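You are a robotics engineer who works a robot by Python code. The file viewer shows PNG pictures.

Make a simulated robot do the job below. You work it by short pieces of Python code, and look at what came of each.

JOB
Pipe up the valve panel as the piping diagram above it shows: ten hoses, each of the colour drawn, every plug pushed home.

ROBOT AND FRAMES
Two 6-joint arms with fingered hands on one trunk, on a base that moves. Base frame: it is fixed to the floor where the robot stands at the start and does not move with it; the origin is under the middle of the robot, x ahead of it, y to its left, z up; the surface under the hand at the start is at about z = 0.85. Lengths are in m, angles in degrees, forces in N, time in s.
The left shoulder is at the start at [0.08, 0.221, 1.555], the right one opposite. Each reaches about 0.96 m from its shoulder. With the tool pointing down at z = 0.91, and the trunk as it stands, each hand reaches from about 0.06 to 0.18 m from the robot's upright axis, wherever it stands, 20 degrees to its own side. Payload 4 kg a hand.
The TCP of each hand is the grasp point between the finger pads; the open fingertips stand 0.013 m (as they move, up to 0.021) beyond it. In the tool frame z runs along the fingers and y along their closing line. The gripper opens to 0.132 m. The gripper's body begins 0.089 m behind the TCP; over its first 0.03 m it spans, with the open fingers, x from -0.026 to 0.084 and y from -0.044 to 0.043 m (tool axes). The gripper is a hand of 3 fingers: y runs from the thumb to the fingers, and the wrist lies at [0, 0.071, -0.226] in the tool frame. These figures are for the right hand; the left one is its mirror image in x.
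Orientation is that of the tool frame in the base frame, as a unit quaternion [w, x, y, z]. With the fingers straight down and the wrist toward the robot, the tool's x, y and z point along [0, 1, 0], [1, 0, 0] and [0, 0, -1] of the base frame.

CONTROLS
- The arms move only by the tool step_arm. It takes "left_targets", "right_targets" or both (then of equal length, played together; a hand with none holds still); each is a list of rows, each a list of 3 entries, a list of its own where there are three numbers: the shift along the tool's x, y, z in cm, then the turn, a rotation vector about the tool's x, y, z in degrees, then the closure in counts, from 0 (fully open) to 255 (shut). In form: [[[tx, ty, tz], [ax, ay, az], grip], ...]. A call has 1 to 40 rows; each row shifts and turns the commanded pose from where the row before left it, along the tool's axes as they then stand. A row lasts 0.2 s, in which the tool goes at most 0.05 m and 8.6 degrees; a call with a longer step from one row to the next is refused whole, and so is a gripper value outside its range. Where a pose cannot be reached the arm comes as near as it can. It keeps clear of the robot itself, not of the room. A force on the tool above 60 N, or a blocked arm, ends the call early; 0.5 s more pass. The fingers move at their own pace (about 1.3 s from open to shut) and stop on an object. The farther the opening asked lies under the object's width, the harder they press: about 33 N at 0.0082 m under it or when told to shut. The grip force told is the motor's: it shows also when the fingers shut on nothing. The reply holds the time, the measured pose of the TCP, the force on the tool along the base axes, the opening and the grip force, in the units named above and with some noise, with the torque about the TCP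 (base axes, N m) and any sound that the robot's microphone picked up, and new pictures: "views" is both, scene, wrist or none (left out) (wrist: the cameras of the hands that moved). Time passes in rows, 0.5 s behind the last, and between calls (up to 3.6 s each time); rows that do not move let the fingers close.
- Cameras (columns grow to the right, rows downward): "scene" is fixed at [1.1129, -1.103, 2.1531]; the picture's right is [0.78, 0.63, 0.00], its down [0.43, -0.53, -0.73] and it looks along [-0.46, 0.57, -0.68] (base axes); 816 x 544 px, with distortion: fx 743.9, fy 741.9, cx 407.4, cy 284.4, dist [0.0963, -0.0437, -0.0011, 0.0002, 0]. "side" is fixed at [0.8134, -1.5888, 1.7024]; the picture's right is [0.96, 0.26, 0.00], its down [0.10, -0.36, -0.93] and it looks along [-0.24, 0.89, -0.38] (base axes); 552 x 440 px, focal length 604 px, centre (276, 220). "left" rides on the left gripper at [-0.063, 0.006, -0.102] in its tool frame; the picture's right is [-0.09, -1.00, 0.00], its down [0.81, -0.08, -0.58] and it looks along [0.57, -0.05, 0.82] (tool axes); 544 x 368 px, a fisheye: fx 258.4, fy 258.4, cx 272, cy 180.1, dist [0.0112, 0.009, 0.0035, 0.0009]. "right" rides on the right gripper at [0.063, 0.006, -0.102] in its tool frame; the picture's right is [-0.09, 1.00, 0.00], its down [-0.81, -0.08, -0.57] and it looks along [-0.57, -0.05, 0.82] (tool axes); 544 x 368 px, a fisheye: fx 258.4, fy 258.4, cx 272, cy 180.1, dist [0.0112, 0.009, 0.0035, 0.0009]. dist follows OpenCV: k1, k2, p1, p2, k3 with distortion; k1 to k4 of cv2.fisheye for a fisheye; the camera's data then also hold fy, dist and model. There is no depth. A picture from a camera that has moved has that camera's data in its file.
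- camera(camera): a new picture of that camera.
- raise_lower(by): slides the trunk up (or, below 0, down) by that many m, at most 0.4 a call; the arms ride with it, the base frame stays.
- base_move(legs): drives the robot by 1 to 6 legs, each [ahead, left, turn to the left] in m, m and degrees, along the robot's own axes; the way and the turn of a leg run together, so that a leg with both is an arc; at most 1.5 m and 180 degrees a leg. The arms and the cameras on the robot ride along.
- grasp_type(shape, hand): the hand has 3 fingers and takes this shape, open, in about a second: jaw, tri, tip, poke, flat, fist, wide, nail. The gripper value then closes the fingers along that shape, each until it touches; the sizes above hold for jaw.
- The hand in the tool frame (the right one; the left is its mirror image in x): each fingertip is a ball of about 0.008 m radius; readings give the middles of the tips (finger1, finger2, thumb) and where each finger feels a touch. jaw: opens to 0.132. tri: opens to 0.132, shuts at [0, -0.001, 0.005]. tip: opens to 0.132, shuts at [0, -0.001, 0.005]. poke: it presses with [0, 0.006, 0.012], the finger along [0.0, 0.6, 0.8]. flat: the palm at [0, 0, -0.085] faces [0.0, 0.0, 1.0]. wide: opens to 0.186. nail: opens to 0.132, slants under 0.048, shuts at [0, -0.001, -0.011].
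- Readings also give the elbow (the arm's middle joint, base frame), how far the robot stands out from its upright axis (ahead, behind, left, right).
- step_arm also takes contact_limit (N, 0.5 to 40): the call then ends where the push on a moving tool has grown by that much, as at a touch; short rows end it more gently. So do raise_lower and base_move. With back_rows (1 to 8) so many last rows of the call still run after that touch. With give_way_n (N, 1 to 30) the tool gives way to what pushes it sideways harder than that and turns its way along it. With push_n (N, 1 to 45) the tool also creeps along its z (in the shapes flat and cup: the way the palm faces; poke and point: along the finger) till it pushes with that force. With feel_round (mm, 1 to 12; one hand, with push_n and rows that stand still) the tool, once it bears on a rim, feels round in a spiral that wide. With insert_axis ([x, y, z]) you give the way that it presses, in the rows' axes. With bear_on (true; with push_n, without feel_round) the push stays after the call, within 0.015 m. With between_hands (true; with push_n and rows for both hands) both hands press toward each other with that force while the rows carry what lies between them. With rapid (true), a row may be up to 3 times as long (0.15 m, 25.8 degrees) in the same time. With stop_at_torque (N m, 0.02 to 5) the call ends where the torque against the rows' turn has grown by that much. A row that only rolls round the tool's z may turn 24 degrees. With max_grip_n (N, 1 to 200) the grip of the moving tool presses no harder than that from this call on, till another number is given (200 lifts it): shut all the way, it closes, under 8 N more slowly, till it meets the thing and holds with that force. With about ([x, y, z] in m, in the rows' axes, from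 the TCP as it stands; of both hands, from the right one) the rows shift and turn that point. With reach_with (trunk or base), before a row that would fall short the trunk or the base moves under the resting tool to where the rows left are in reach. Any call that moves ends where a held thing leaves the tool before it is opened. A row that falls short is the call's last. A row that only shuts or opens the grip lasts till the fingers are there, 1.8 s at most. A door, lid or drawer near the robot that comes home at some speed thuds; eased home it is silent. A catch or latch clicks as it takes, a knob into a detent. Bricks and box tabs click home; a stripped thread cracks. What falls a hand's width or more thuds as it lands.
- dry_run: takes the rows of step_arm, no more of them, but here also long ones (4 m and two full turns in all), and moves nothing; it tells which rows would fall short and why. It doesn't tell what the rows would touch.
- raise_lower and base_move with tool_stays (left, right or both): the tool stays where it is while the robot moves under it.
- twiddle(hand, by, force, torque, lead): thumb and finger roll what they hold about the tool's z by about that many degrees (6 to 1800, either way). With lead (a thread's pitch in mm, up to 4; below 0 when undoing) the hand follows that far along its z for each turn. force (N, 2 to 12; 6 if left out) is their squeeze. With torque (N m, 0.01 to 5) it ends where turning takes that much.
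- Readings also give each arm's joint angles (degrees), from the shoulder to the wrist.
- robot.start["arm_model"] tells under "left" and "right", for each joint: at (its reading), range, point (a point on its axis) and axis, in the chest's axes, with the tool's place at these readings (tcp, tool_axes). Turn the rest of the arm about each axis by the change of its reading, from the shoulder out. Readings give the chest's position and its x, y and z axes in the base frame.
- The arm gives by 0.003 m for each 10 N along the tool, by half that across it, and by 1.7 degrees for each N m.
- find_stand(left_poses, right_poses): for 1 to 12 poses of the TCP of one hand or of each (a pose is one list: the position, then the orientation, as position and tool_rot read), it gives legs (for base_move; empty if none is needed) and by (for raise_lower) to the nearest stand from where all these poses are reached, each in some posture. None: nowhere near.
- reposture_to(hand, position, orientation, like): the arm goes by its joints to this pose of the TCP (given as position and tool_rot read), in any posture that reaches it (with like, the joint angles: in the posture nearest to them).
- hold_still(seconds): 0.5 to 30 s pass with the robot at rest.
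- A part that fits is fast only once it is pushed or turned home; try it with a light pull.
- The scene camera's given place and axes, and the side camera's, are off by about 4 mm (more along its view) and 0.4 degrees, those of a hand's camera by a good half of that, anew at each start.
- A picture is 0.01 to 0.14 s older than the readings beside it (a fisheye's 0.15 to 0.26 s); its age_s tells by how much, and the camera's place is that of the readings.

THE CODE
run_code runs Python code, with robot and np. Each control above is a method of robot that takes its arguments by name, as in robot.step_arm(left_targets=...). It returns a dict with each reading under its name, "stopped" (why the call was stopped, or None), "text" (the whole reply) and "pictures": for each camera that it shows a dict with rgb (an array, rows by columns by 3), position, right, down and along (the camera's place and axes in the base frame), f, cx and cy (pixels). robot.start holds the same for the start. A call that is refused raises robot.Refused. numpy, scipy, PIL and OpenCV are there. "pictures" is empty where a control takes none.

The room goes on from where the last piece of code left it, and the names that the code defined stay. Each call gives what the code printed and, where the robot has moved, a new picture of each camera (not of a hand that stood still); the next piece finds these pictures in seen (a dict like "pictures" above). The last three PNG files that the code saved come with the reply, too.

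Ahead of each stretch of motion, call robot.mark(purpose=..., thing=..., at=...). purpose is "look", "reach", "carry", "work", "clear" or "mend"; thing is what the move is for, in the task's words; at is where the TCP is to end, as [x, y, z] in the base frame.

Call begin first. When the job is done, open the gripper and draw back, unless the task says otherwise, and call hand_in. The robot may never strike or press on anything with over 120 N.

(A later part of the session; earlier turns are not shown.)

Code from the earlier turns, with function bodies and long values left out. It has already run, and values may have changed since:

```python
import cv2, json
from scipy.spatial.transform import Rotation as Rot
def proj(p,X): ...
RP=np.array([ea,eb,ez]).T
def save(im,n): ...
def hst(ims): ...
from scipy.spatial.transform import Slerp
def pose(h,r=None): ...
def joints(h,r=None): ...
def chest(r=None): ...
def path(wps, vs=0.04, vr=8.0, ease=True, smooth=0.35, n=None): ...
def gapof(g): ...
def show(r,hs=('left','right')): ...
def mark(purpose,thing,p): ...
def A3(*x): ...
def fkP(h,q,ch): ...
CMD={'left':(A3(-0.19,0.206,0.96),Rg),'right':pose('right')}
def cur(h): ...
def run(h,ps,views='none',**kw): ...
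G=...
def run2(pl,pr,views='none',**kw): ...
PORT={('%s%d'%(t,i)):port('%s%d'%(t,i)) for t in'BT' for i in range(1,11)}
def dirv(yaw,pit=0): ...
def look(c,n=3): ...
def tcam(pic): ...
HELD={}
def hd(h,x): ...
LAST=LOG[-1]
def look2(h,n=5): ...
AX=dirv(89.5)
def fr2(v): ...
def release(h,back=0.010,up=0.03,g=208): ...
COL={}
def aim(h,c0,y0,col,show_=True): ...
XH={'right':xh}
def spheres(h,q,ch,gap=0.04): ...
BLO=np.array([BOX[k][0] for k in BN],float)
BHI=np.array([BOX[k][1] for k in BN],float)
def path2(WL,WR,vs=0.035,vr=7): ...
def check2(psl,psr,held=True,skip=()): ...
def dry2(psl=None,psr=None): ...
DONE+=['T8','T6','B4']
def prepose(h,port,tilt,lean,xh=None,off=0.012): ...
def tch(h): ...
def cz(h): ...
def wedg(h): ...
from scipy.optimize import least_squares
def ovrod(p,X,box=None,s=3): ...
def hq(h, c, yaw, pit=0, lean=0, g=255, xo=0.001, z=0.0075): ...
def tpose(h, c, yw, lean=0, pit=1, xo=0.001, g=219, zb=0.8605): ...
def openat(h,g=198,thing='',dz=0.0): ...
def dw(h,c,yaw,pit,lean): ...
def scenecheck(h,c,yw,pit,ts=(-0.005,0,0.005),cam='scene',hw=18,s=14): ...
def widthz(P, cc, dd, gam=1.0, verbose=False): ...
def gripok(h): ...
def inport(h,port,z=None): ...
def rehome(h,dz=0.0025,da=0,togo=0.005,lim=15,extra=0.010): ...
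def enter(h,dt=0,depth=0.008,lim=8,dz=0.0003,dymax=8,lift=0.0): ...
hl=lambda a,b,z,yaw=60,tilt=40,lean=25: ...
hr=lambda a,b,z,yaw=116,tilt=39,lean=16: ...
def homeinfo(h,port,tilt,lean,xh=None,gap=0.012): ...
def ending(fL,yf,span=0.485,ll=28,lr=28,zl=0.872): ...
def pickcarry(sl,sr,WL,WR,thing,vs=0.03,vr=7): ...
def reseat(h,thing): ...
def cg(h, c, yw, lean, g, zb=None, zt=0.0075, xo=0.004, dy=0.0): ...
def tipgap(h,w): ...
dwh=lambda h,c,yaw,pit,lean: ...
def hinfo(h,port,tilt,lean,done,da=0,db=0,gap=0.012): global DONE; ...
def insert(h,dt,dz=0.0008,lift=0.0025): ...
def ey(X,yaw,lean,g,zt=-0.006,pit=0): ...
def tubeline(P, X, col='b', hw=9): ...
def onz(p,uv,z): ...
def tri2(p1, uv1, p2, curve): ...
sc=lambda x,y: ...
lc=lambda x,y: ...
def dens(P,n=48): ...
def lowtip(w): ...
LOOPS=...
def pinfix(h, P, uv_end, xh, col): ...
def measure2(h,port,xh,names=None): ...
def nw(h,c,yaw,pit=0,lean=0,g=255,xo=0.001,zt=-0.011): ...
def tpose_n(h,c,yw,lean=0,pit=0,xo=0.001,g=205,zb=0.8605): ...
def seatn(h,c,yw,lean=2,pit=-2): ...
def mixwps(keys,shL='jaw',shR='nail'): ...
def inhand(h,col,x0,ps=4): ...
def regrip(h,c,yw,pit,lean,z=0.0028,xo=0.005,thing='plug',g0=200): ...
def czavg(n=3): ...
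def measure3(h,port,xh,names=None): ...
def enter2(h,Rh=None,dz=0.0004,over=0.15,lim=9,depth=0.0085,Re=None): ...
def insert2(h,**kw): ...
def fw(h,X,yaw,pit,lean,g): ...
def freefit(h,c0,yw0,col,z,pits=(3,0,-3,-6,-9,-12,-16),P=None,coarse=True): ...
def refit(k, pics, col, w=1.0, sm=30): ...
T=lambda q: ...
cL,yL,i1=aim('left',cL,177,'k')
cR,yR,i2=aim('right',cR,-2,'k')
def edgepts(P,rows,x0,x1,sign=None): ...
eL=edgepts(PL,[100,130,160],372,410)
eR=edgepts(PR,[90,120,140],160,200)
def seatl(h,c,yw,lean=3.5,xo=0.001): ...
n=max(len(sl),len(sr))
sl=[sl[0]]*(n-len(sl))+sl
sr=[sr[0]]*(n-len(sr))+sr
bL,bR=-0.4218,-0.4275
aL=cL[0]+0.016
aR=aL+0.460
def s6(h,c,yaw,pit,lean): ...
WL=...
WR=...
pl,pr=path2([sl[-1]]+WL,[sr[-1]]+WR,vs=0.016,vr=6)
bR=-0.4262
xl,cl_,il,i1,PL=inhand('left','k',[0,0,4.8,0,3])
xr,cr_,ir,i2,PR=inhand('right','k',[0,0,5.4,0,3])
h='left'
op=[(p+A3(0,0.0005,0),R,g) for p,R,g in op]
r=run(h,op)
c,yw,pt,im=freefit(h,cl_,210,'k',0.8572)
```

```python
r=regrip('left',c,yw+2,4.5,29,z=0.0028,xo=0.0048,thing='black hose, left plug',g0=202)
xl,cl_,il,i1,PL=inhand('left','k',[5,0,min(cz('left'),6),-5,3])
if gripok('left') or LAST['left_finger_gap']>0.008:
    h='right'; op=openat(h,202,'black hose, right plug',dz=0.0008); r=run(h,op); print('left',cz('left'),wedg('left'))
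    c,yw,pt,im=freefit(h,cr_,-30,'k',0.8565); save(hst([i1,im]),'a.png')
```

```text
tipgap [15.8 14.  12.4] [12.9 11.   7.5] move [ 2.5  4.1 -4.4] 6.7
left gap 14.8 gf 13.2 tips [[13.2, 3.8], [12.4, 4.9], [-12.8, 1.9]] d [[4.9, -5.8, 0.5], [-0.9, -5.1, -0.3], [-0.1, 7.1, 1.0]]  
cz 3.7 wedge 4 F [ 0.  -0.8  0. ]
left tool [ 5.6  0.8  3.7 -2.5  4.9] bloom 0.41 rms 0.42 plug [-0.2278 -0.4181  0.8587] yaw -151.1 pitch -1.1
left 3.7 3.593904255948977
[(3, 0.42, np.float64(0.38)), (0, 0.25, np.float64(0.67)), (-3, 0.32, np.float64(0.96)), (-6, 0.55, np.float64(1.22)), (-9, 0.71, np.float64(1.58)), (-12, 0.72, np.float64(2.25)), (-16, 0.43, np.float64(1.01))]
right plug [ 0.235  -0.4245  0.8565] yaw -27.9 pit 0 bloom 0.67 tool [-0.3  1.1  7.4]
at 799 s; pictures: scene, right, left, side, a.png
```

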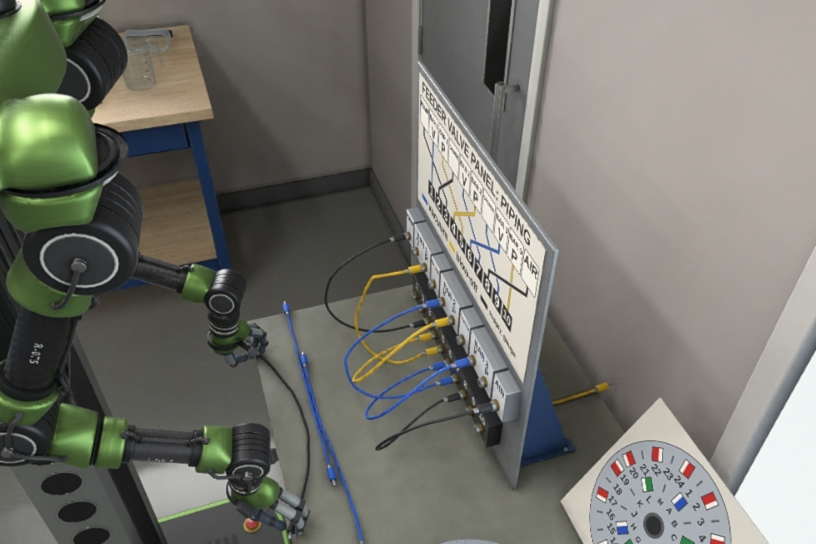

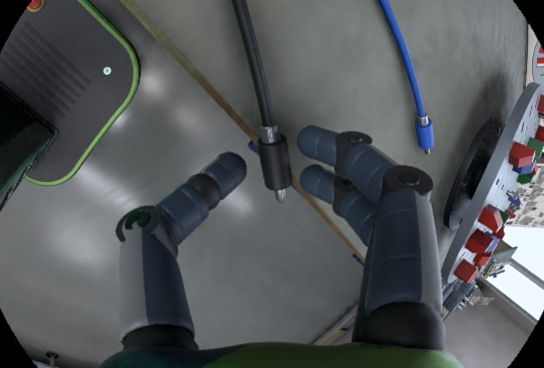

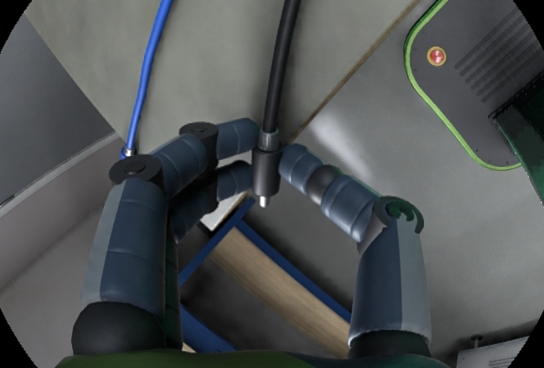

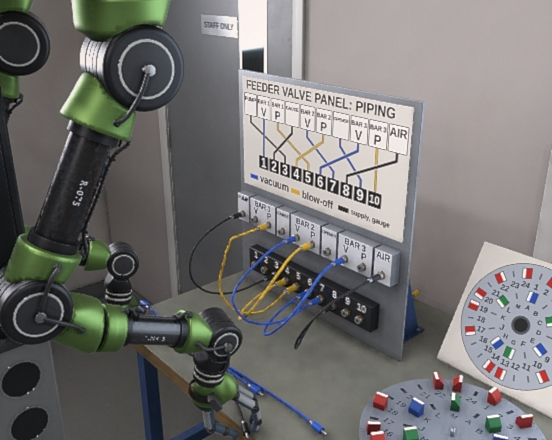

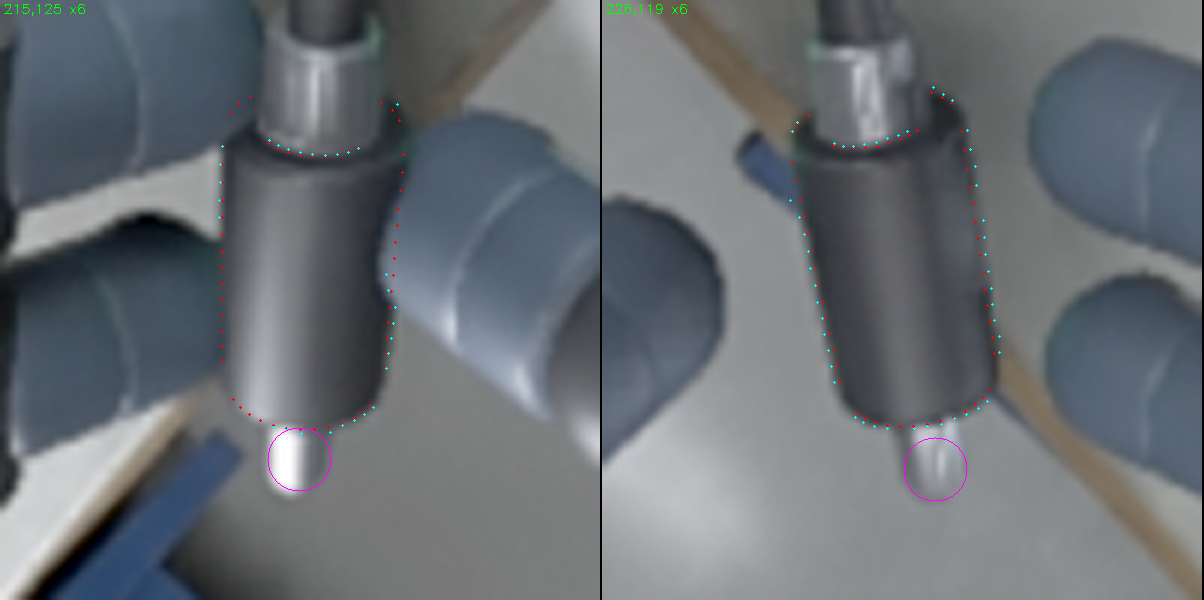

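```python
XH['left']=xl.copy(); HELD['left']=hd('left',xl)
c,yw,pt,im=freefit('right',c,yw,'k',0.8568,pits=(0,-1,-2),coarse=False)
r=regrip('right',c+0.0006*dirv(yw-90),yw+1,0,28,z=0.0024,xo=0.0045,thing='black hose, right plug',g0=202)
xr,cr_,ir,i2,PR=inhand('right','k',[-5,0,min(cz('right'),6),-5,0]); save(i2,'a.png'); czavg(2)
```

```text
[(0, 0.26, np.float64(0.62)), (-1, 0.23, np.float64(0.72)), (-2, 0.26, np.float64(0.82))]
right plug [ 0.2347 -0.4245  0.8568] yaw -27.7 pit -1 bloom 0.72 tool [-0.   1.1  7.1]
tipgap [14.2 14.2 15.6] [11.3 11.3 10.8] move [-2.3  5.1 -3.2] 4.9
right gap 13.0 gf 12.8 tips [[12.9, 5.2], [13.4, 5.5], [-12.7, 2.4]] d [[-3.2, -5.9, -1.1], [1.9, -6.3, -1.5], [-0.7, 5.7, 0.0]]  
cz 3.2 wedge -6 F [-0.1  0.3 -0.1]
right tool [-5.4 -0.3  3.2 -0.7 -0.9] bloom 0.71 rms 0.25 plug [ 0.2362 -0.4265  0.8563] yaw -27.9 pitch 0.5
left [3.5 3.1] [[3.6, 3.4], [3.4, 2.9]]
right [ 3.6 -2.2] [[3.9, 1.5], [3.2, -5.9]]
at 802 s; pictures: scene, right, side, a.png
```

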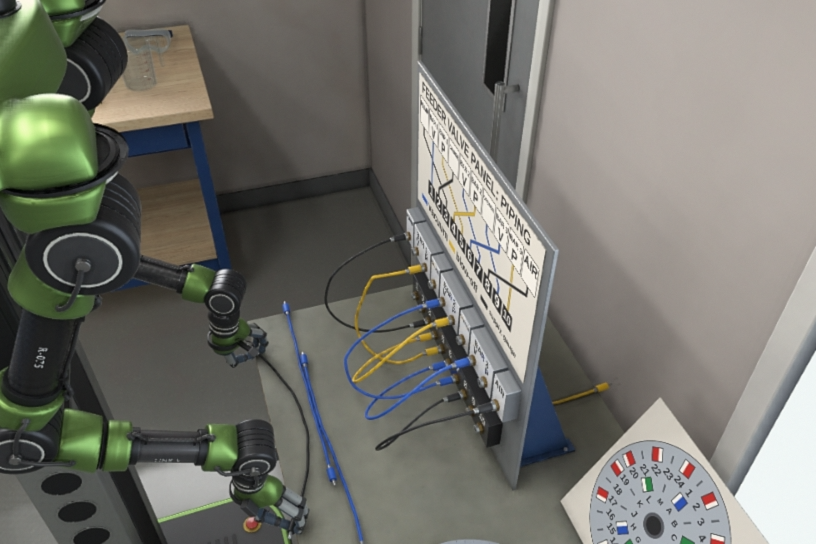

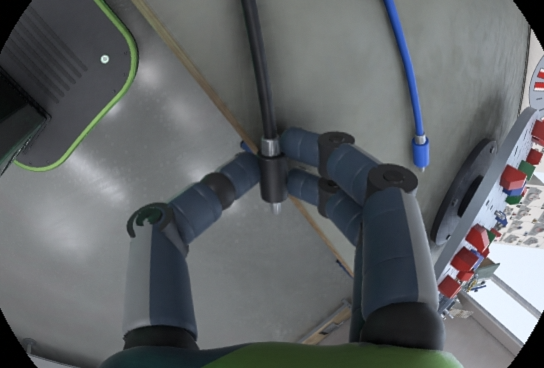

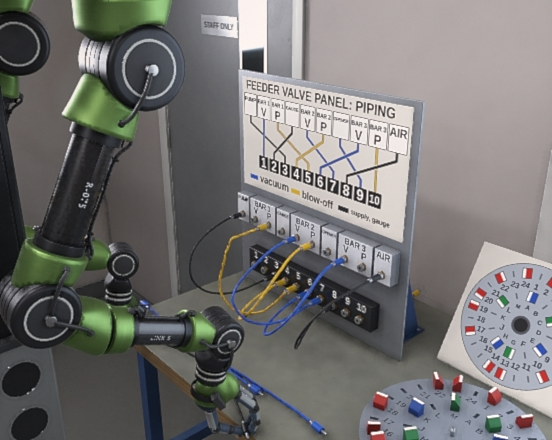

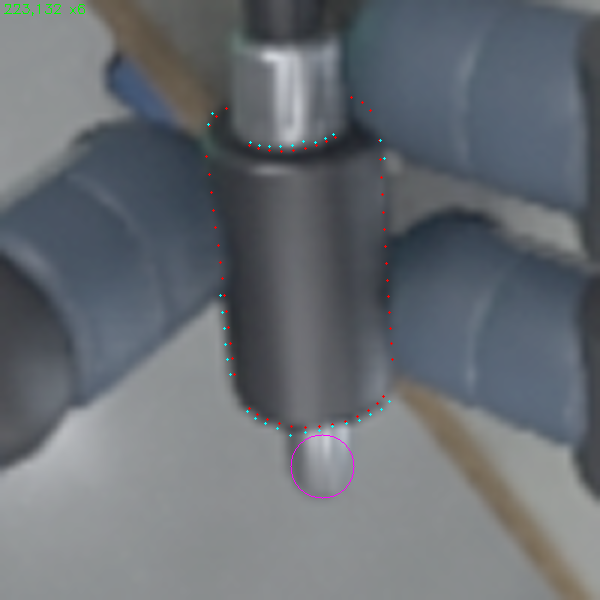

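```python
import inspect
XH['right']=xr.copy(); HELD['right']=hd('right',xr)
print(XH,COL,DONE)
```

```text
{'right': array([-5.4231, -0.2626,  3.2256, -0.7281, -0.8911]), 'left': array([ 5.5916,  0.8006,  3.6645, -2.5084,  4.9155])} {'right': 'k', 'left': 'k'} ['T3', 'B5', 'B6', 'T8', 'B4', 'T6', 'B7', 'T5', 'B8', 'T10', 'B3', 'T1']
at 802 s; pictures: none, as the robot has not moved
```

```python
S1=look('scene',4); D1=look('side',4)
save(S1['rgb'],'a.png'); save(cv2.resize(D1['rgb'],None,fx=2,fy=2,interpolation=cv2.INTER_CUBIC),'b.png')
```

```text
at 802 s; pictures: a.png, b.png
```

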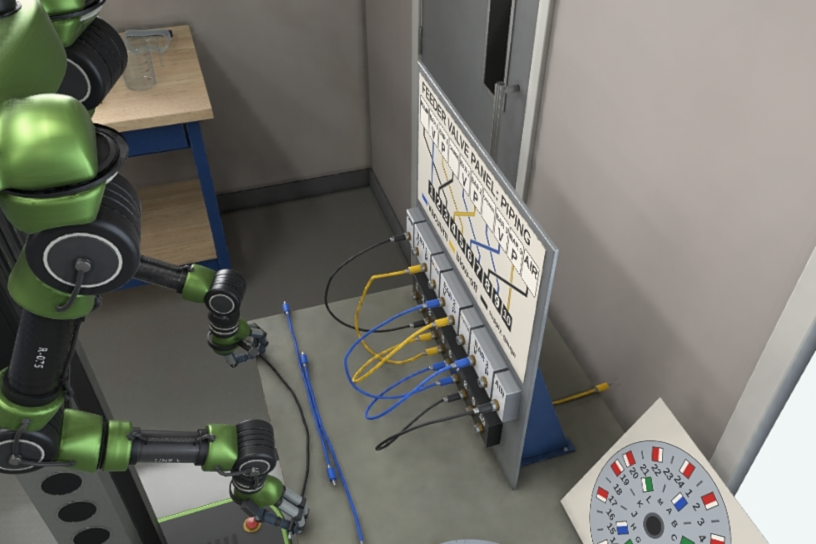

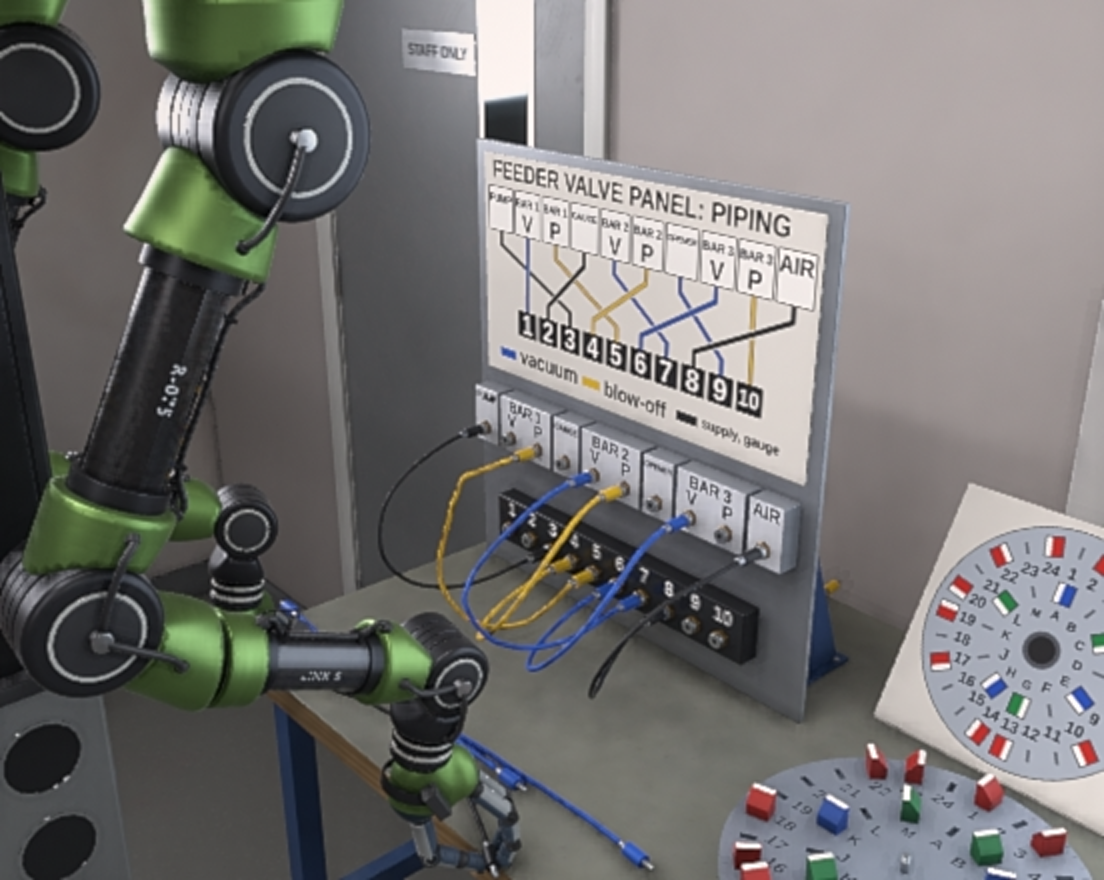

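```python
for k,col in (('h1','k'),('h3','y'),('h6','y')):
    X=refit(k,[S1,D1],col); print(k,np.abs(X-LOOPS[k]).max()); LOOPS[k]=X
    print(np.round(X[::4],3).tolist())
save(hst([ovrod(S1,np.vstack([LOOPS['h1'],LOOPS['h3']]),s=4),ovrod(D1,np.vstack([LOOPS['h1'],LOOPS['h3']]),s=5)]),'a.png')
for h in('left','right'):
    p,R=pose(h); print(h,p,np.round(R,2),joints(h))
for lean in (10,14,17,20,24):
    for tilt in (6.5,8): print(lean,tilt,homeinfo('left','B2',tilt,lean,XH['left']))
```

```text
h1 0.004022866182852719
[[-0.116, -0.077, 0.933], [-0.123, -0.111, 0.927], [-0.138, -0.145, 0.916], [-0.159, -0.18, 0.911], [-0.185, -0.214, 0.92], [-0.21, -0.236, 0.941], [-0.23, -0.241, 0.969], [-0.247, -0.226, 0.993], [-0.263, -0.198, 1.011], [-0.276, -0.164, 1.026], [-0.278, -0.131, 1.044], [-0.268, -0.1, 1.064]]
h3 0.00021651361312768902
[[-0.145, -0.075, 1.074], [-0.157, -0.109, 1.067], [-0.166, -0.136, 1.055], [-0.169, -0.152, 1.038], [-0.172, -0.162, 1.01], [-0.174, -0.17, 0.983], [-0.172, -0.181, 0.957], [-0.166, -0.186, 0.931], [-0.154, -0.184, 0.903], [-0.134, -0.177, 0.882], [-0.11, -0.16, 0.869], [-0.087, -0.138, 0.869], [-0.067, -0.117, 0.874], [-0.05, -0.1, 0.894], [-0.036, -0.086, 0.915]]
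h6 0.010583068951563135
[[-0.072, -0.078, 0.933], [-0.072, -0.113, 0.928], [-0.069, -0.147, 0.918], [-0.06, -0.18, 0.914], [-0.041, -0.208, 0.922], [-0.015, -0.226, 0.941], [0.012, -0.229, 0.968], [0.034, -0.218, 0.994], [0.046, -0.196, 1.019], [0.047, -0.17, 1.041], [0.04, -0.139, 1.059], [0.029, -0.105, 1.07]]
left [-0.2211 -0.4178  0.86  ] [[-0.87 -0.39 -0.3 ]
 [-0.49  0.78  0.39]
 [ 0.08  0.48 -0.87]] [-22.9 -30.9 100.9   6.2 -80.6  51. ]
right [ 0.2309 -0.4234  0.8606] [[-0.89  0.4   0.21]
 [ 0.45  0.79  0.42]
 [-0.    0.47 -0.88]] [  4.8 -34.1 102.5   4.4 -79.5  20.6]
10 6.5 (32, (-0.0083, 'hand', 'T3'), (-0.008, 'cam', 'h3'))
10 8 (33, (-0.0066, 'hand', 'T3'), (-0.009, 'cam', 'h3'))
14 6.5 (33, (-0.0005, 'hand', 'T3'), (-0.002, 'cam', 'h3'))
14 8 (34, (0.0009, 'hand', 'T3'), (-0.003, 'cam', 'h3'))
17 6.5 (34, (0.0005, 'flange', 'T2'), (0.003, 'cam', 'h3'))
17 8 (35, (0.0044, 'flange', 'T2'), (0.002, 'cam', 'h3'))
20 6.5 (35, (0.0004, 'flange', 'T2'), (0.007, 'cam', 'h3'))
20 8 (36, (0.0044, 'flange', 'T2'), (0.005, 'cam', 'h3'))
24 6.5 (36, (-0.0007, 'flange', 'T1'), (0.002, 'flange', 'h1'))
24 8 (37, (0.0011, 'flange', 'T1'), (0.003, 'flange', 'h1'))
at 802 s; pictures: a.png
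```

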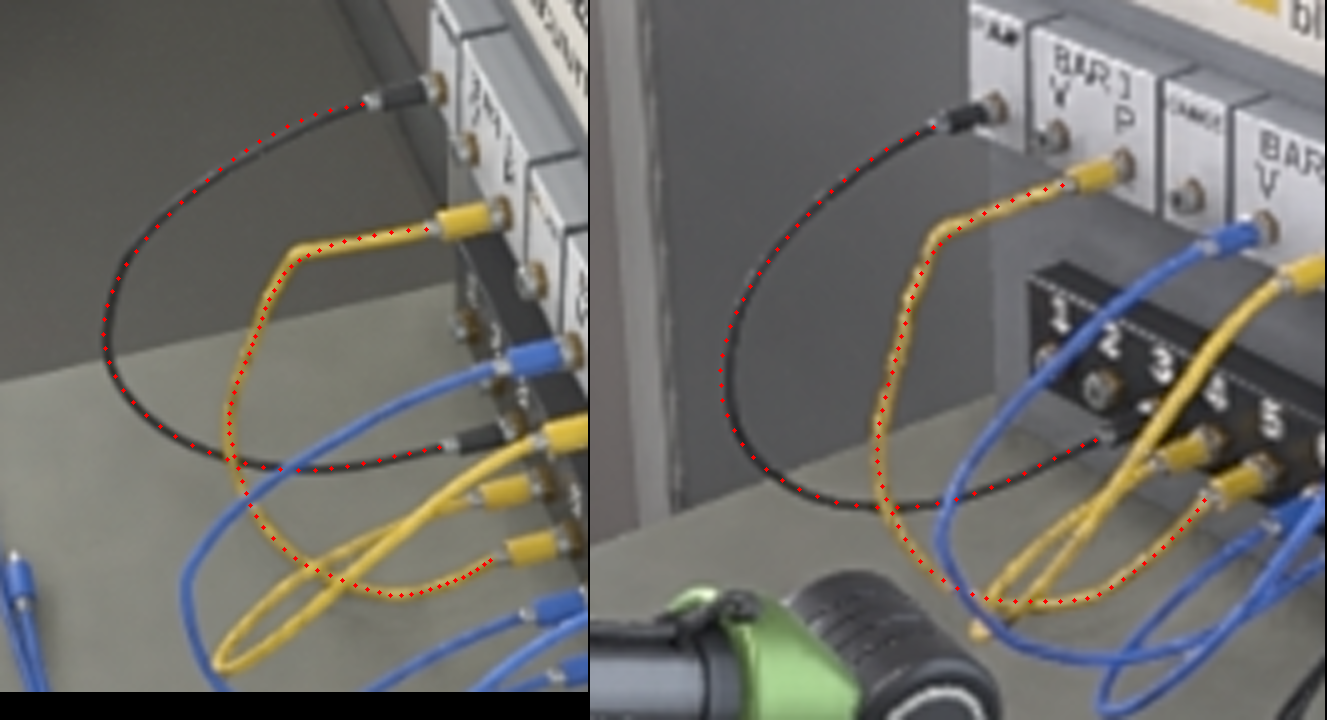

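```python
def toolS(h,gap=0.014):
    q=joints(h); S,N=spheres(h,q,chest(),gap); t,R=fkP(h,q,chest()); N=np.array(N)
    k=np.isin(N,('tip','finger','hand','cam','flange'))
    return np.c_[(S[k,:3]-t)@R,S[k,3]],N[k]
TS,TN=toolS('left'); print(set(spheres('left',joints('left'),chest())[1]))
print([(n,np.round(s,3).tolist()) for n,s in zip(TN,TS) if n in('cam','flange')])
def tclear(TS,p,R,loops=None,skipb=()):
    C=p+TS[:,:3]@R.T; r=TS[:,3]
    Lp=np.vstack([LOOPS[k] for k in (loops or LOOPS)])
    dl=(np.linalg.norm(C[:,None]-Lp[None],axis=2)-r[:,None]-0.003).min(1)
    d=np.linalg.norm(np.maximum(0,np.maximum(BLO[None]-C[:,None],C[:,None]-BHI[None])),axis=2)-r[:,None]
    ds=d.min(1)
    for k,P in PORT.items():
        if k in skipb: continue
        rho=np.hypot(C[:,0]-P[0],C[:,2]-P[2]); cyl=lambda rr,b:np.hypot(np.maximum(0,rho-rr),np.maximum(0,b-C[:,1]))-r
        x=cyl(0.0085,P[1])
        if k in DONE: x=np.minimum(x,np.minimum(cyl(0.0073,P[1]-0.026),cyl(0.0045,P[1]-0.036)))
        ds=np.minimum(ds,x)
    return dl,ds
def optway(h,x0,end,first,TS,mk,loops=None,want=0.008,wts=None,n=7,skipb=()):
    x0=np.array(x0,float); sc=np.array([0.03,0.03,0.03,25,10,10])
    def wps(x): return first+[mk(h,v[:3],*v[3:]) for v in x]+end
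    def f(y):
        x=x0+y.reshape(x0.shape)*sc; Wp=wps(x); r=[y*0.25]
        for i in range(len(Wp)-1):
            sl=Slerp([0,1],Rot.from_matrix([Wp[i][1],Wp[i+1][1]]))
            for u in np.arange(1,n+1)/n:
                dl,ds=tclear(TS,Wp[i][0]*(1-u)+Wp[i+1][0]*u,sl(u).as_matrix(),loops,skipb)
                r.append(np.maximum(0,want-dl)*60); r.append(np.maximum(0,0.006-ds)*200)
        return np.concatenate(r)
    o=least_squares(f,np.zeros(x0.size),max_nfev=25); return x0+o.x.reshape(x0.shape)*sc
pre=prepose('left','B2',7.5,19)
x0=[[-0.235,-0.33,1.015,125,14,30],[-0.215,-0.225,1.02,92,12,22],[-0.2,-0.15,0.985,88,10,20],[-0.175,-0.105,0.947,88,10,20]]
xo_=optway('left',x0,[pre],[],TS,dw,loops=['h1','h3','h6'],skipb=('B2',)); print(np.round(xo_,3))
ps=path([dw('left',v[:3],*v[3:]) for v in xo_]+[pre],vs=0.015)
print([ (round(tclear(TS,p,R)[0].min()*1000),str(TN[tclear(TS,p,R)[0].argmin()])) for p,R,g in ps])
```

```text
{'tip', 'upper', 'flange', 'wrist', 'fore', 'finger', 'hand', 'shoulder', 'elbow', 'cam'}
[(np.str_('flange'), [0.0, 0.045, -0.195, 0.04]), (np.str_('flange'), [0.0, 0.026, -0.172, 0.037]), (np.str_('flange'), [0.0, 0.008, -0.15, 0.036]), (np.str_('cam'), [-0.068, 0.006, -0.1, 0.018]), (np.str_('cam'), [-0.068, 0.006, -0.115, 0.018])]
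[[ -0.235  -0.33    1.015 125.     14.     30.   ]
 [ -0.194  -0.235   1.03   79.817  12.49   19.661]
 [ -0.225  -0.127   0.975  44.005   0.098  -2.534]
 [ -0.179  -0.104   0.908  59.81    2.347  15.198]]
[(78, 'tip'), (72, 'tip'), (65, 'tip'), (56, 'tip'), (47, 'tip'), (40, 'finger'), (36, 'finger'), (31, 'finger'), (24, 'finger'), (18, 'finger'), (13, 'finger'), (8, 'finger'), (6, 'finger'), (8, 'finger'), (6, 'finger'), (5, 'finger'), (5, 'finger'), (7, 'hand'), (5, 'hand'), (6, 'hand'), (10, 'hand'), (10, 'flange'), (9, 'flange'), (9, 'hand'), (5, 'hand'), (1, 'hand'), (-2, 'cam')]
at 802 s; pictures: none, as the robot has not moved
```

```python
def optway(h,x0,end,first,TS,mk,loops=None,want=0.006,sc=(0.03,0.03,0.03,8,6,8),n=7,skipb=(),zmin=0.936,wl=40):
    x0=np.array(x0,float); sc=np.array(sc)
    def wps(x): return first+[mk(h,v[:3],*v[3:]) for v in x]+end
    def f(y):
        x=x0+y.reshape(x0.shape)*sc; Wp=wps(x); r=[y*0.4,np.maximum(0,zmin-x[:,2])*500]
        for i in range(len(Wp)-1):
            sl=Slerp([0,1],Rot.from_matrix([Wp[i][1],Wp[i+1][1]]))
            for u in np.arange(1,n+1)/n:
                dl,ds=tclear(TS,Wp[i][0]*(1-u)+Wp[i+1][0]*u,sl(u).as_matrix(),loops,skipb)
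                r.append(np.maximum(0,want-dl)*wl); r.append(np.maximum(0,0.006-ds)*200)
        return np.concatenate(r)
    o=least_squares(f,np.zeros(x0.size),max_nfev=25); return x0+o.x.reshape(x0.shape)*sc
pre=prepose('left','B2',7.5,20)
x0=[[-0.235,-0.33,1.015,125,14,30],[-0.205,-0.225,1.025,90,12,20],[-0.205,-0.14,0.985,85,8,12],[-0.175,-0.10,0.942,85,8,18]]
xo_=optway('left',x0,[pre],[],TS,dw,loops=['h1','h3','h6'],skipb=('B2',)); print(np.round(xo_,3))
ps=path([dw('left',v[:3],*v[3:]) for v in xo_]+[pre],vs=0.012)
def prof(ps,TS=TS,TN=TN,skipb=()):
    out=[]
    for p,R,g in ps:
        o={k:tclear(TS,p,R,[k],skipb) for k in LOOPS}; k=min(o,key=lambda k:o[k][0].min()); out.append('%d%s/%s s%d'%(round(o[k][0].min()*1000),TN[o[k][0].argmin()][:3],k,round(o[k][1].min()*1000)))
    print(' | '.join(out))
prof(ps,skipb=('B2',))
```

```text
[[ -0.235  -0.33    1.015 125.     14.     30.   ]
 [ -0.205  -0.224   1.037  89.941  11.95   19.794]
 [ -0.212  -0.118   0.993  85.635   7.786  11.137]
 [ -0.182  -0.097   0.936  85.816   8.476  17.169]]
79tip/h1 s149 | 73tip/h1 s151 | 66tip/h1 s154 | 61tip/h1 s156 | 55tip/h1 s159 | 47tip/h1 s162 | 41tip/h1 s164 | 37tip/h1 s166 | 34fin/h1 s155 | 33fin/h1 s144 | 28fin/h1 s134 | 23fin/h1 s124 | 18fin/h1 s114 | 14fin/h1 s104 | 10fin/h1 s92 | 5fin/h3 s80 | 1fin/h1 s67 | 0fin/h1 s55 | 1fin/h1 s43 | 1fin/h3 s33 | 2fin/h3 s27 | 3fin/h3 s24 | 5fin/h3 s21 | 4han/h1 s19 | 4han/h1 s18 | 7han/h3 s18 | 5han/h3 s17 | 3han/h3 s18 | 0cam/h3 s16
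at 802 s; pictures: none, as the robot has not moved
```

```python
WL=[(*CMD['left'],255),dw('left',(-0.222,-0.412,0.925),195,8,29),dw('left',(-0.225,-0.345,1.015),142,14,30),dw('left',(-0.205,-0.228,1.038),96,12,21),dw('left',(-0.211,-0.125,0.995),86,8,12),dw('left',(-0.186,-0.099,0.945),86,8.5,16.5),pre]
WR=[(*CMD['right'],255),dw('right',(0.222,-0.424,0.92),-22,6,30),dw('right',(0.165,-0.40,0.995),-8,12,35),dw('right',(0.105,-0.365,1.02),5,12,36),dw('right',(0.06,-0.345,1.015),12,12,36),dw('right',(0.05,-0.338,1.003),14,12,36),dw('right',(0.048,-0.335,1.0),15,12,36)]
psl,psr=path2(WL,WR,vs=0.03,vr=7); print(len(psl))
ol,orr=check2(psl,psr,skip=('B2',)); prof(psl[-16:],skipb=('B2',)); dry2(psl,psr)
```

```text
29
left n 29 ikerr 0.0000 margin 14.1@7 [ -23.  -35.  124.  -10. -101.   12.] maxstep 9 clear 0.016 hand-T1@26 end [ -8.  16.  69. -21. -81. -78.]
right n 29 ikerr 0.0000 margin 6.2@22 [ -47.  -24.  122.   -7. -109.   35.] maxstep 6 clear 0.087 hand-table@0 end [ -47.  -21.  117.   -8. -106.   31.]
arms ((np.float64(0.082), 'elbow', 'wrist'), 28) loops (-0.0, 'cam', 'h3', 28, array([-0.171, -0.16 ,  1.018])) (0.083, 'tip', 'h5', 28, array([ 0.   , -0.245,  0.964]))
span [0.46  0.443 0.427 0.41  0.39  0.364 0.342 0.339 0.348 0.337] max 0.460
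left row max 2.9 cm 7.0 deg; right row max 2.4 cm 3.0 deg; 
84tip/h1 s156 | 77tip/h1 s160 | 71tip/h1 s164 | 60tip/h1 s168 | 50tip/h1 s171 | 42fin/h1 s160 | 36fin/h1 s142 | 27fin/h1 s121 | 15fin/h3 s97 | 4fin/h3 s69 | 1fin/h1 s44 | 2fin/h3 s29 | 3han/h1 s22 | 5han/h1 s16 | 4han/h3 s17 | 0cam/h3 s16
dry: every row is in reach
at 802 s; pictures: scene, side
```

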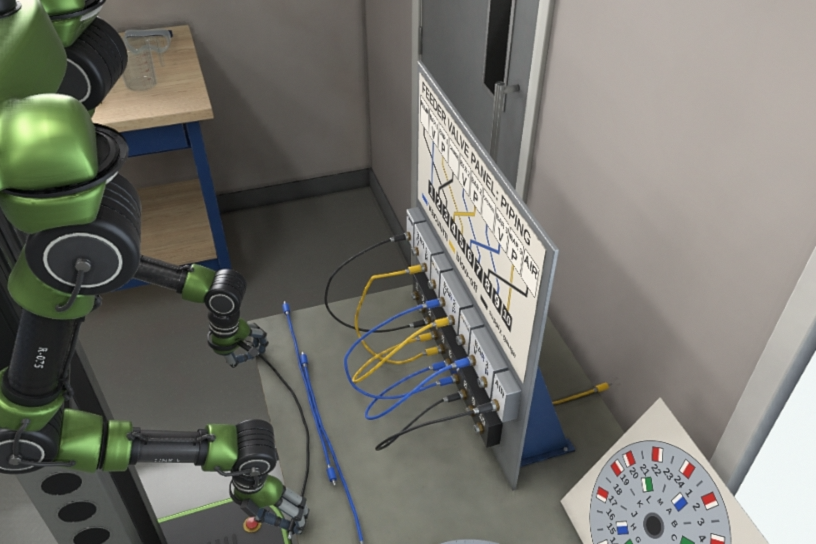

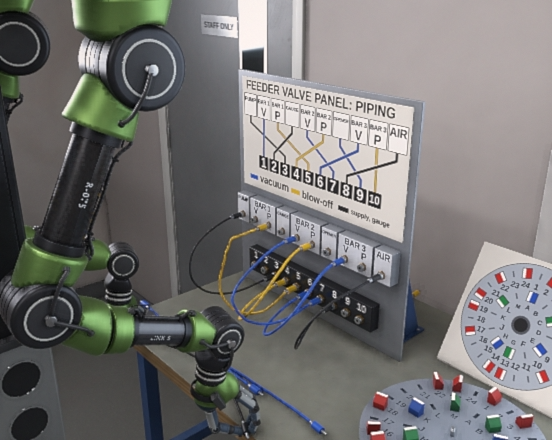

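```python
psl,psr=path2(WL,WR,vs=0.019,vr=7); print(len(psl))
if dry2(psl,psr):
    mark('carry','black hose, left plug to port 2',pre[0])
    r=run2(psl,psr,max_grip_n=13); print(r['stopped'],r.get('heard')); tch('left'); tch('right'); print(cz('left'),cz('right'))
    print(np.round(np.array(r['left_contact_force'])@RP,1),np.round(np.array(r['right_contact_force'])@RP,1))
```

```text
34
dry: every row is in reach
None None
left gap 14.4 gf 13.0 tips [[13.0, 4.5], [12.4, 4.9], [-12.8, 1.9]] d [[3.7, -4.8, -0.4], [-1.9, -5.6, -1.3], [-0.7, 6.8, 1.4]]  
right gap 13.5 gf 13.1 tips [[12.5, 4.1], [11.5, 5.2], [-12.7, 2.4]] d [[-4.2, -5.6, 0.1], [1.6, -4.4, -1.4], [0.6, 5.6, 0.1]]  
3.575 3.2500000000000004
[-0.8 -1.   1.5] [ 0.8  0.6 -0.5]
at 809 s; pictures: scene, right, left, side
```

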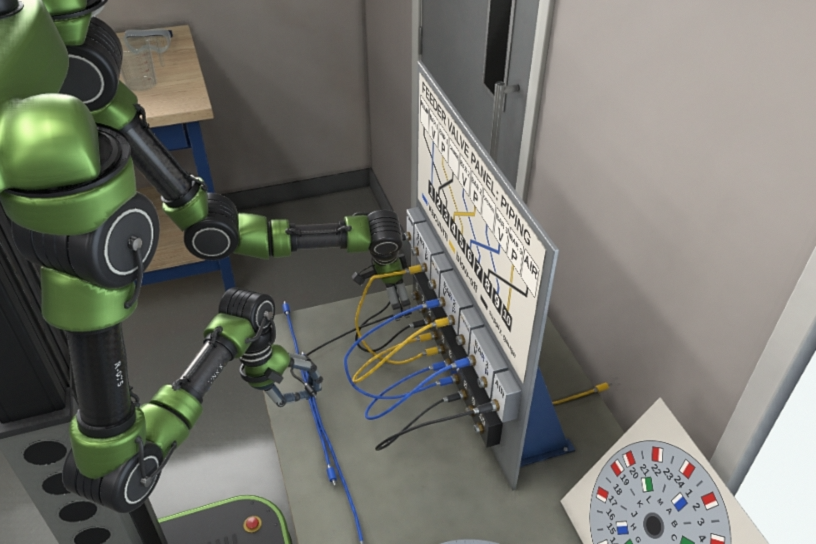

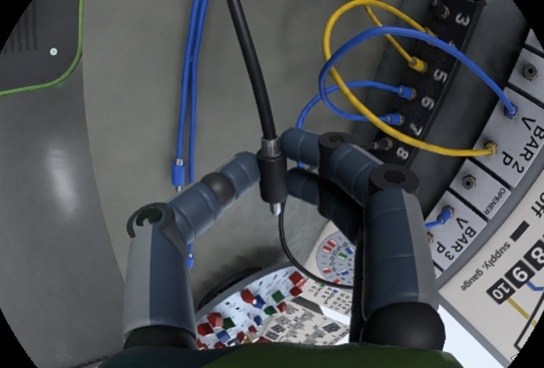

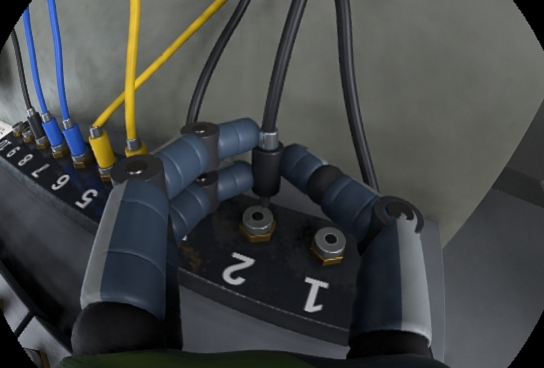

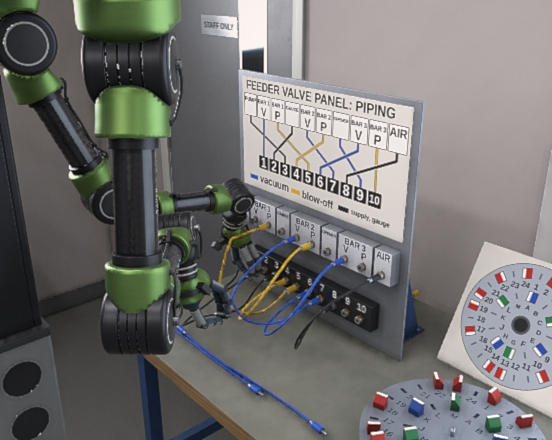

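```python
xl,c_,inf,im,P=inhand('left','k',XH['left']); save(im,'b.png')
e=measure3('left','B2',xl)
```

```text
left tool [ 5.5  0.6  3.7 -1.5  4.4] bloom 0.91 rms 0.19 plug [-0.1625 -0.0761  0.9335] yaw 89.6 pitch 3.0
pnp [-0.6 -0.2 -2.6] [-0.03 -0.01  0.03] sd [0.6 0.7 0.7] {'B1': (-0.0, -0.0), 'B2': (0.0, 0.0)}
held [ 5.5  0.6  3.7 -1.5  4.4] tip-hole [-3.5 -9.5 -1.1] yaw 89.6 pitch 3.0 tilt 7.1
at 809 s; pictures: b.png, a.png
```

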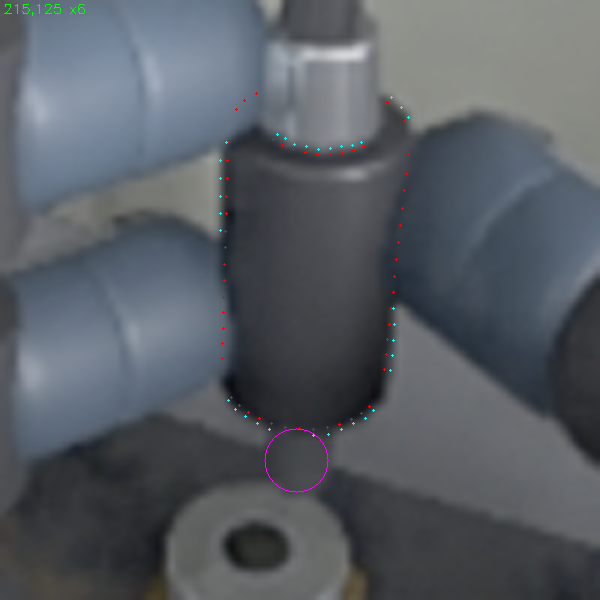

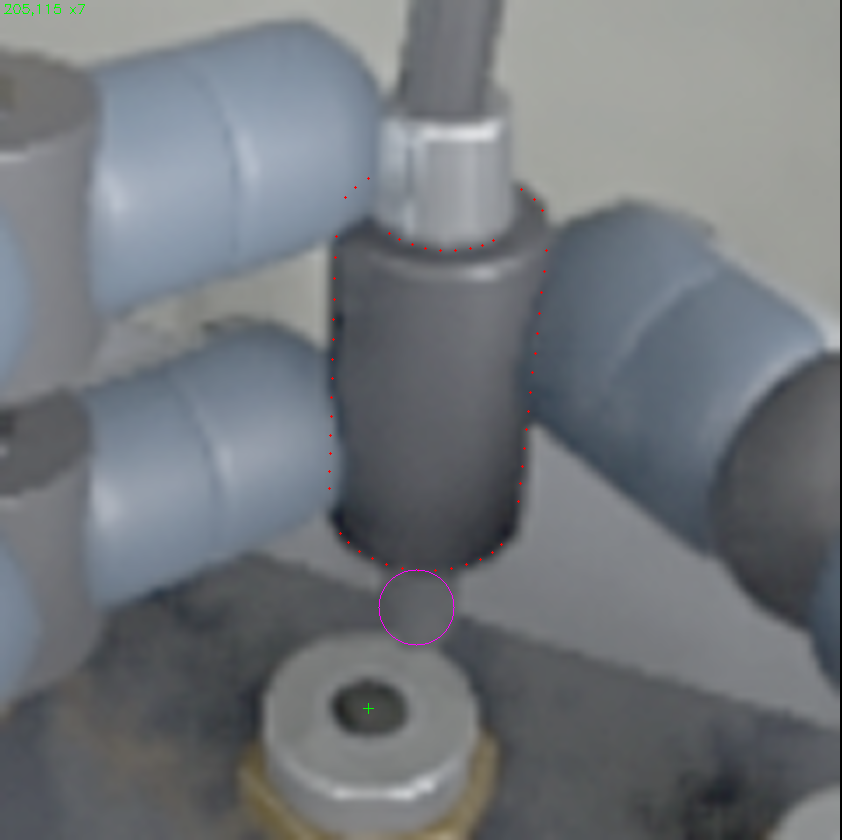

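```python
P=look2('left',12)
cc,dd=HELD['left']; cam=tcam(P); q=proj(cam,cc+0.023*dd); print(q)
x0,y0=int(q[0])-22,int(q[1])-22
im=P['rgb'][y0:y0+48,x0:x0+44].astype(float); g=im.mean(2); lo,hi=np.percentile(g,3),np.percentile(g,55)
im=np.clip((im-lo)/(hi-lo)*255,0,255).astype(np.uint8); im=cv2.resize(im,None,fx=14,fy=14,interpolation=cv2.INTER_CUBIC)
im2=im.copy(); rr=cam['f']*0.003/np.linalg.norm(cc+0.023*dd-cam['position']); cv2.circle(im2,(int((q[0]-x0+.5)*14),int((q[1]-y0+.5)*14)),int(rr*14),(255,0,255),1)
save(hst([im,im2]),'a.png')
```

```text
[264.     201.2288]
at 809 s; pictures: a.png
```

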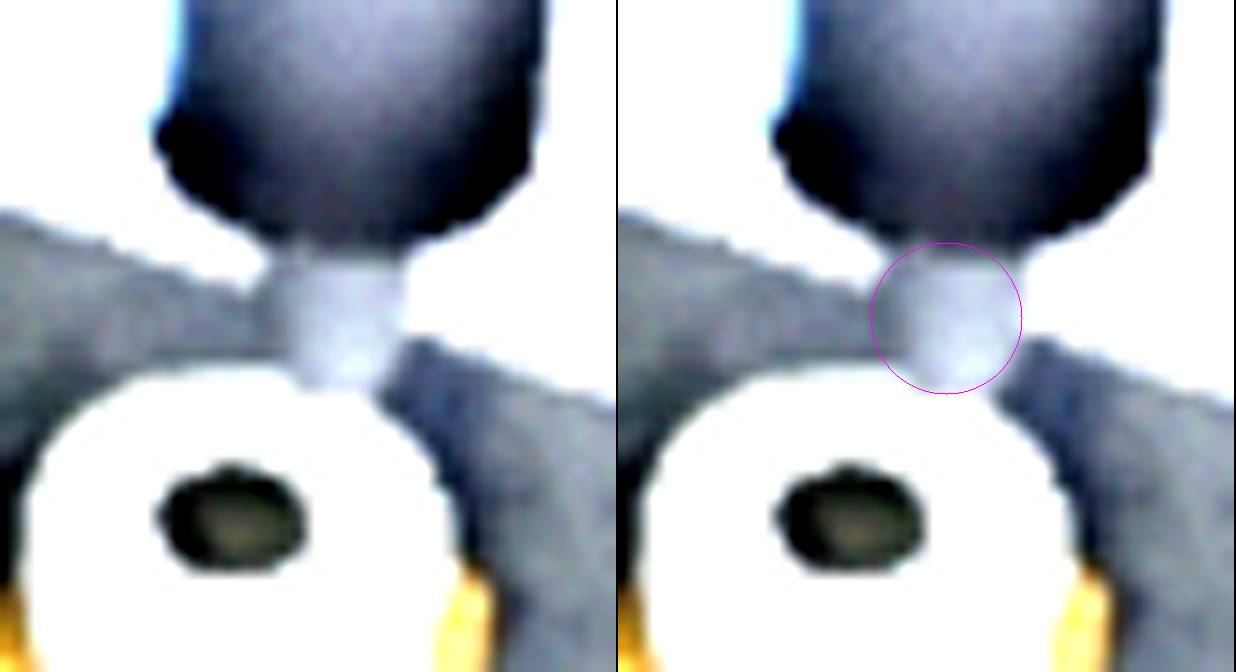

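```python
r=insert2('left',up=0.0008)
```

```text
grip shift [-0.   0.   1.7]
enter: depth 8.1 F [-1.3 -5.9  0.6] M [0.03 0.14 0.12]  None
left gap 14.3 gf 16.2 tips [[12.7, 3.9], [12.4, 4.9], [-12.6, 2.3]] d [[5.0, -4.6, -0.4], [-1.5, -4.7, -1.2], [0.3, 6.7, 0.2]]  
cz 3.0 wedge -4
home: depth 14.4 F [-1.7 -9.8  6.1] M [0.05 0.11 0.02] stopped HEARD snap
left gap 0.0144 gf 19.7 touch [[-0.0082, 0.0082, 0.0039], [0.0107, 0.0074, 0.004], [-0.0004, -0.0055, 0.0023]] [0, -10, 0]
['T3', 'B5', 'B6', 'T8', 'B4', 'T6', 'B7', 'T5', 'B8', 'T10', 'B3', 'T1', 'B2']
at 814 s; pictures: scene, left, side
```

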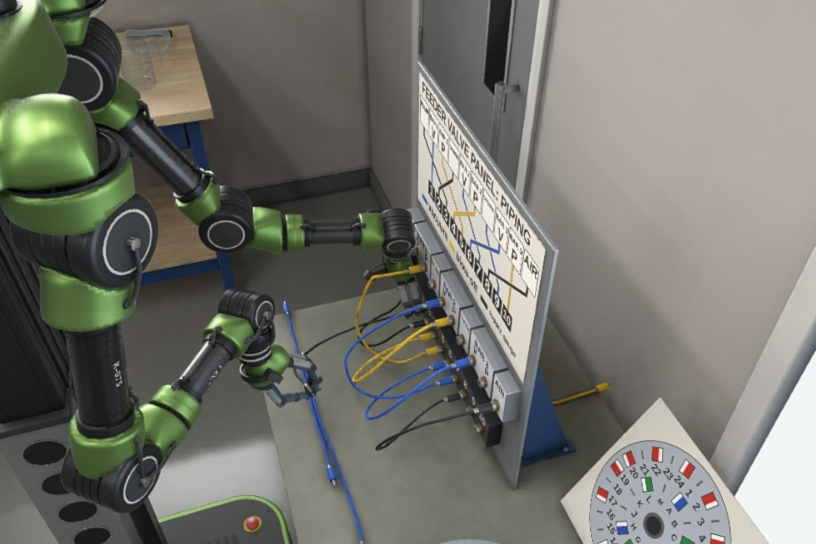

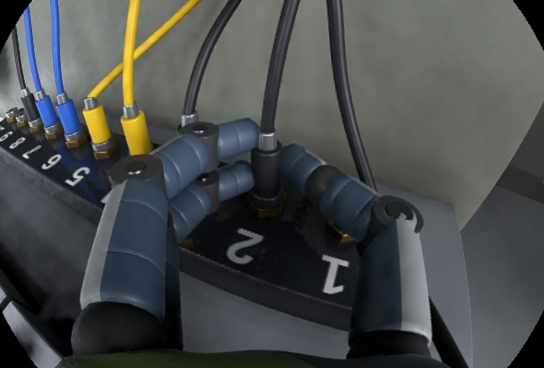

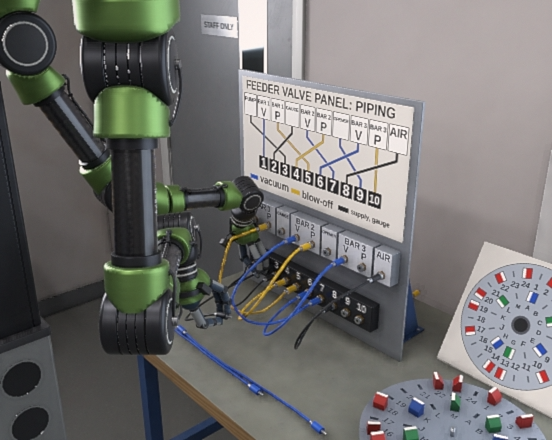

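```python
xr,c_,inf,im,P=inhand('right','k',XH['right']); XH['right']=xr.copy(); HELD['right']=hd('right',xr); save(im,'b.png')
for lean in (10,14,17,20,24):
    print(lean,[homeinfo('right','T4',tilt,lean,xr) for tilt in (0,2)])
print(gapof(208),gapof(200),gapof(219))
```

```text
right tool [-5.3 -1.3  3.2 -2.8 -0.1] bloom 0.56 rms 0.35 plug [ 0.0507 -0.3362  1.0018] yaw 12.4 pitch 10.6
10 [(8, (0.0022, 'wrist', 'panel'), (0.02, 'finger', 'h5')), (8, (0.007, 'finger', 'topblk'), (0.019, 'finger', 'h5'))]
14 [(8, (0.0026, 'wrist', 'panel'), (0.018, 'finger', 'h5')), (9, (0.0065, 'finger', 'T5'), (0.017, 'finger', 'h5'))]
17 [(9, (0.0029, 'wrist', 'panel'), (0.017, 'finger', 'h5')), (9, (0.0046, 'finger', 'T5'), (0.016, 'finger', 'h5'))]
20 [(10, (0.0027, 'finger', 'T5'), (0.015, 'finger', 'h5')), (10, (0.0019, 'finger', 'T5'), (0.014, 'finger', 'h5'))]
24 [(11, (-0.0009, 'finger', 'T5'), (0.013, 'finger', 'h5')), (12, (-0.0017, 'finger', 'T5'), (0.011, 'finger', 'h5'))]
0.024329411764705884 0.02847058823529412 0.018635294117647066
at 814 s; pictures: b.png
```

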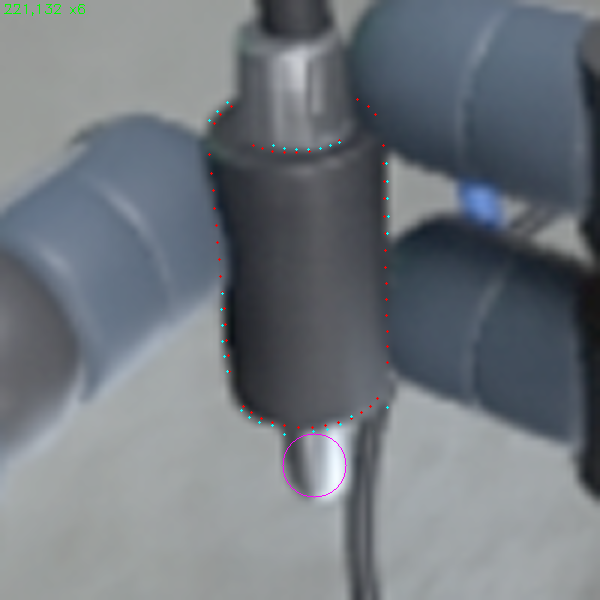

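```python
cm0=CMD['left']; op,out=release('left'); g=208
preR=prepose('right','T4',2,15)
WL=[out[0],out[1],fw('left',(-0.207,-0.122,0.998),86,8,12,g),fw('left',(-0.205,-0.225,1.045),92,12,20,g),fw('left',(-0.25,-0.30,1.04),130,10,24,205),fw('left',(-0.31,-0.325,1.0),165,6,20,200),fw('left',(-0.335,-0.322,0.96),178,3,16,200),fw('left',(-0.339,-0.321,0.94),180,2,14,200)]
c0=(*CMD['right'],255)
WR=[c0,c0,c0,dw('right',(0.045,-0.33,1.02),18,13,37),dw('right',(0.02,-0.30,1.07),38,15,38),dw('right',(-0.05,-0.225,1.105),72,15,36),dw('right',(-0.085,-0.135,1.09),89,9,24),preR]
psl,psr=path2(WL,WR,vs=0.022,vr=7); print(len(psl))
ol,orr=check2(psl,psr,held=False,skip=('B2','T4')); prof(psl[:16],TS=toolS('left',0.024)[0],skipb=('B2',))
print([round(np.linalg.norm(p+R@HELD['right'][0]-(PORT['B2']-0.013*AX)),3) for p,R,g in psr[::4]])
dry2(op+psl,[c0]*3+psr)
```

```text
33
left n 33 ikerr 0.0000 margin -0.3@27 [  16.  -15.  110.  -12. -115.  -21.] maxstep 6 clear -0.003 hand-T1@2 end [  17.  -13.  103.  -10. -115.  -19.]
right n 33 ikerr 0.0000 margin 4.5@18 [ -43.  -17.  126.  -16. -111.   -5.] maxstep 9 clear 0.010 finger-T5@32 end [ -31.   33.   67.  -24. -109.  -66.]
arms ((np.float64(0.08), 'elbow', 'wrist'), 0) loops (-0.002, 'hand', 'h1', 2, array([-0.257, -0.076,  1.074])) (0.011, 'finger', 'h5', 32, array([-0.034, -0.087,  1.073]))
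left row max 2.2 cm 7.6 deg; right row max 2.1 cm 6.6 deg; 
6cam/h3 s1 | 1han/h1 s-1 | -2han/h1 s-3 | 0han/h1 s2 | 1fin/h3 s12 | -4fin/h3 s28 | -4fin/h3 s46 | -3fin/h3 s67 | 4fin/h3 s85 | 19tip/h3 s102 | 30fin/h1 s119 | 34fin/h1 s133 | 37fin/h1 s147 | 42tip/h1 s161 | 49tip/h1 s175 | 59tip/h1 s174
[np.float64(0.356), np.float64(0.356), np.float64(0.356), np.float64(0.354), np.float64(0.34), np.float64(0.305), np.float64(0.251), np.float64(0.192), np.float64(0.159)]
dry: every row is in reach
at 814 s; pictures: scene, side
```

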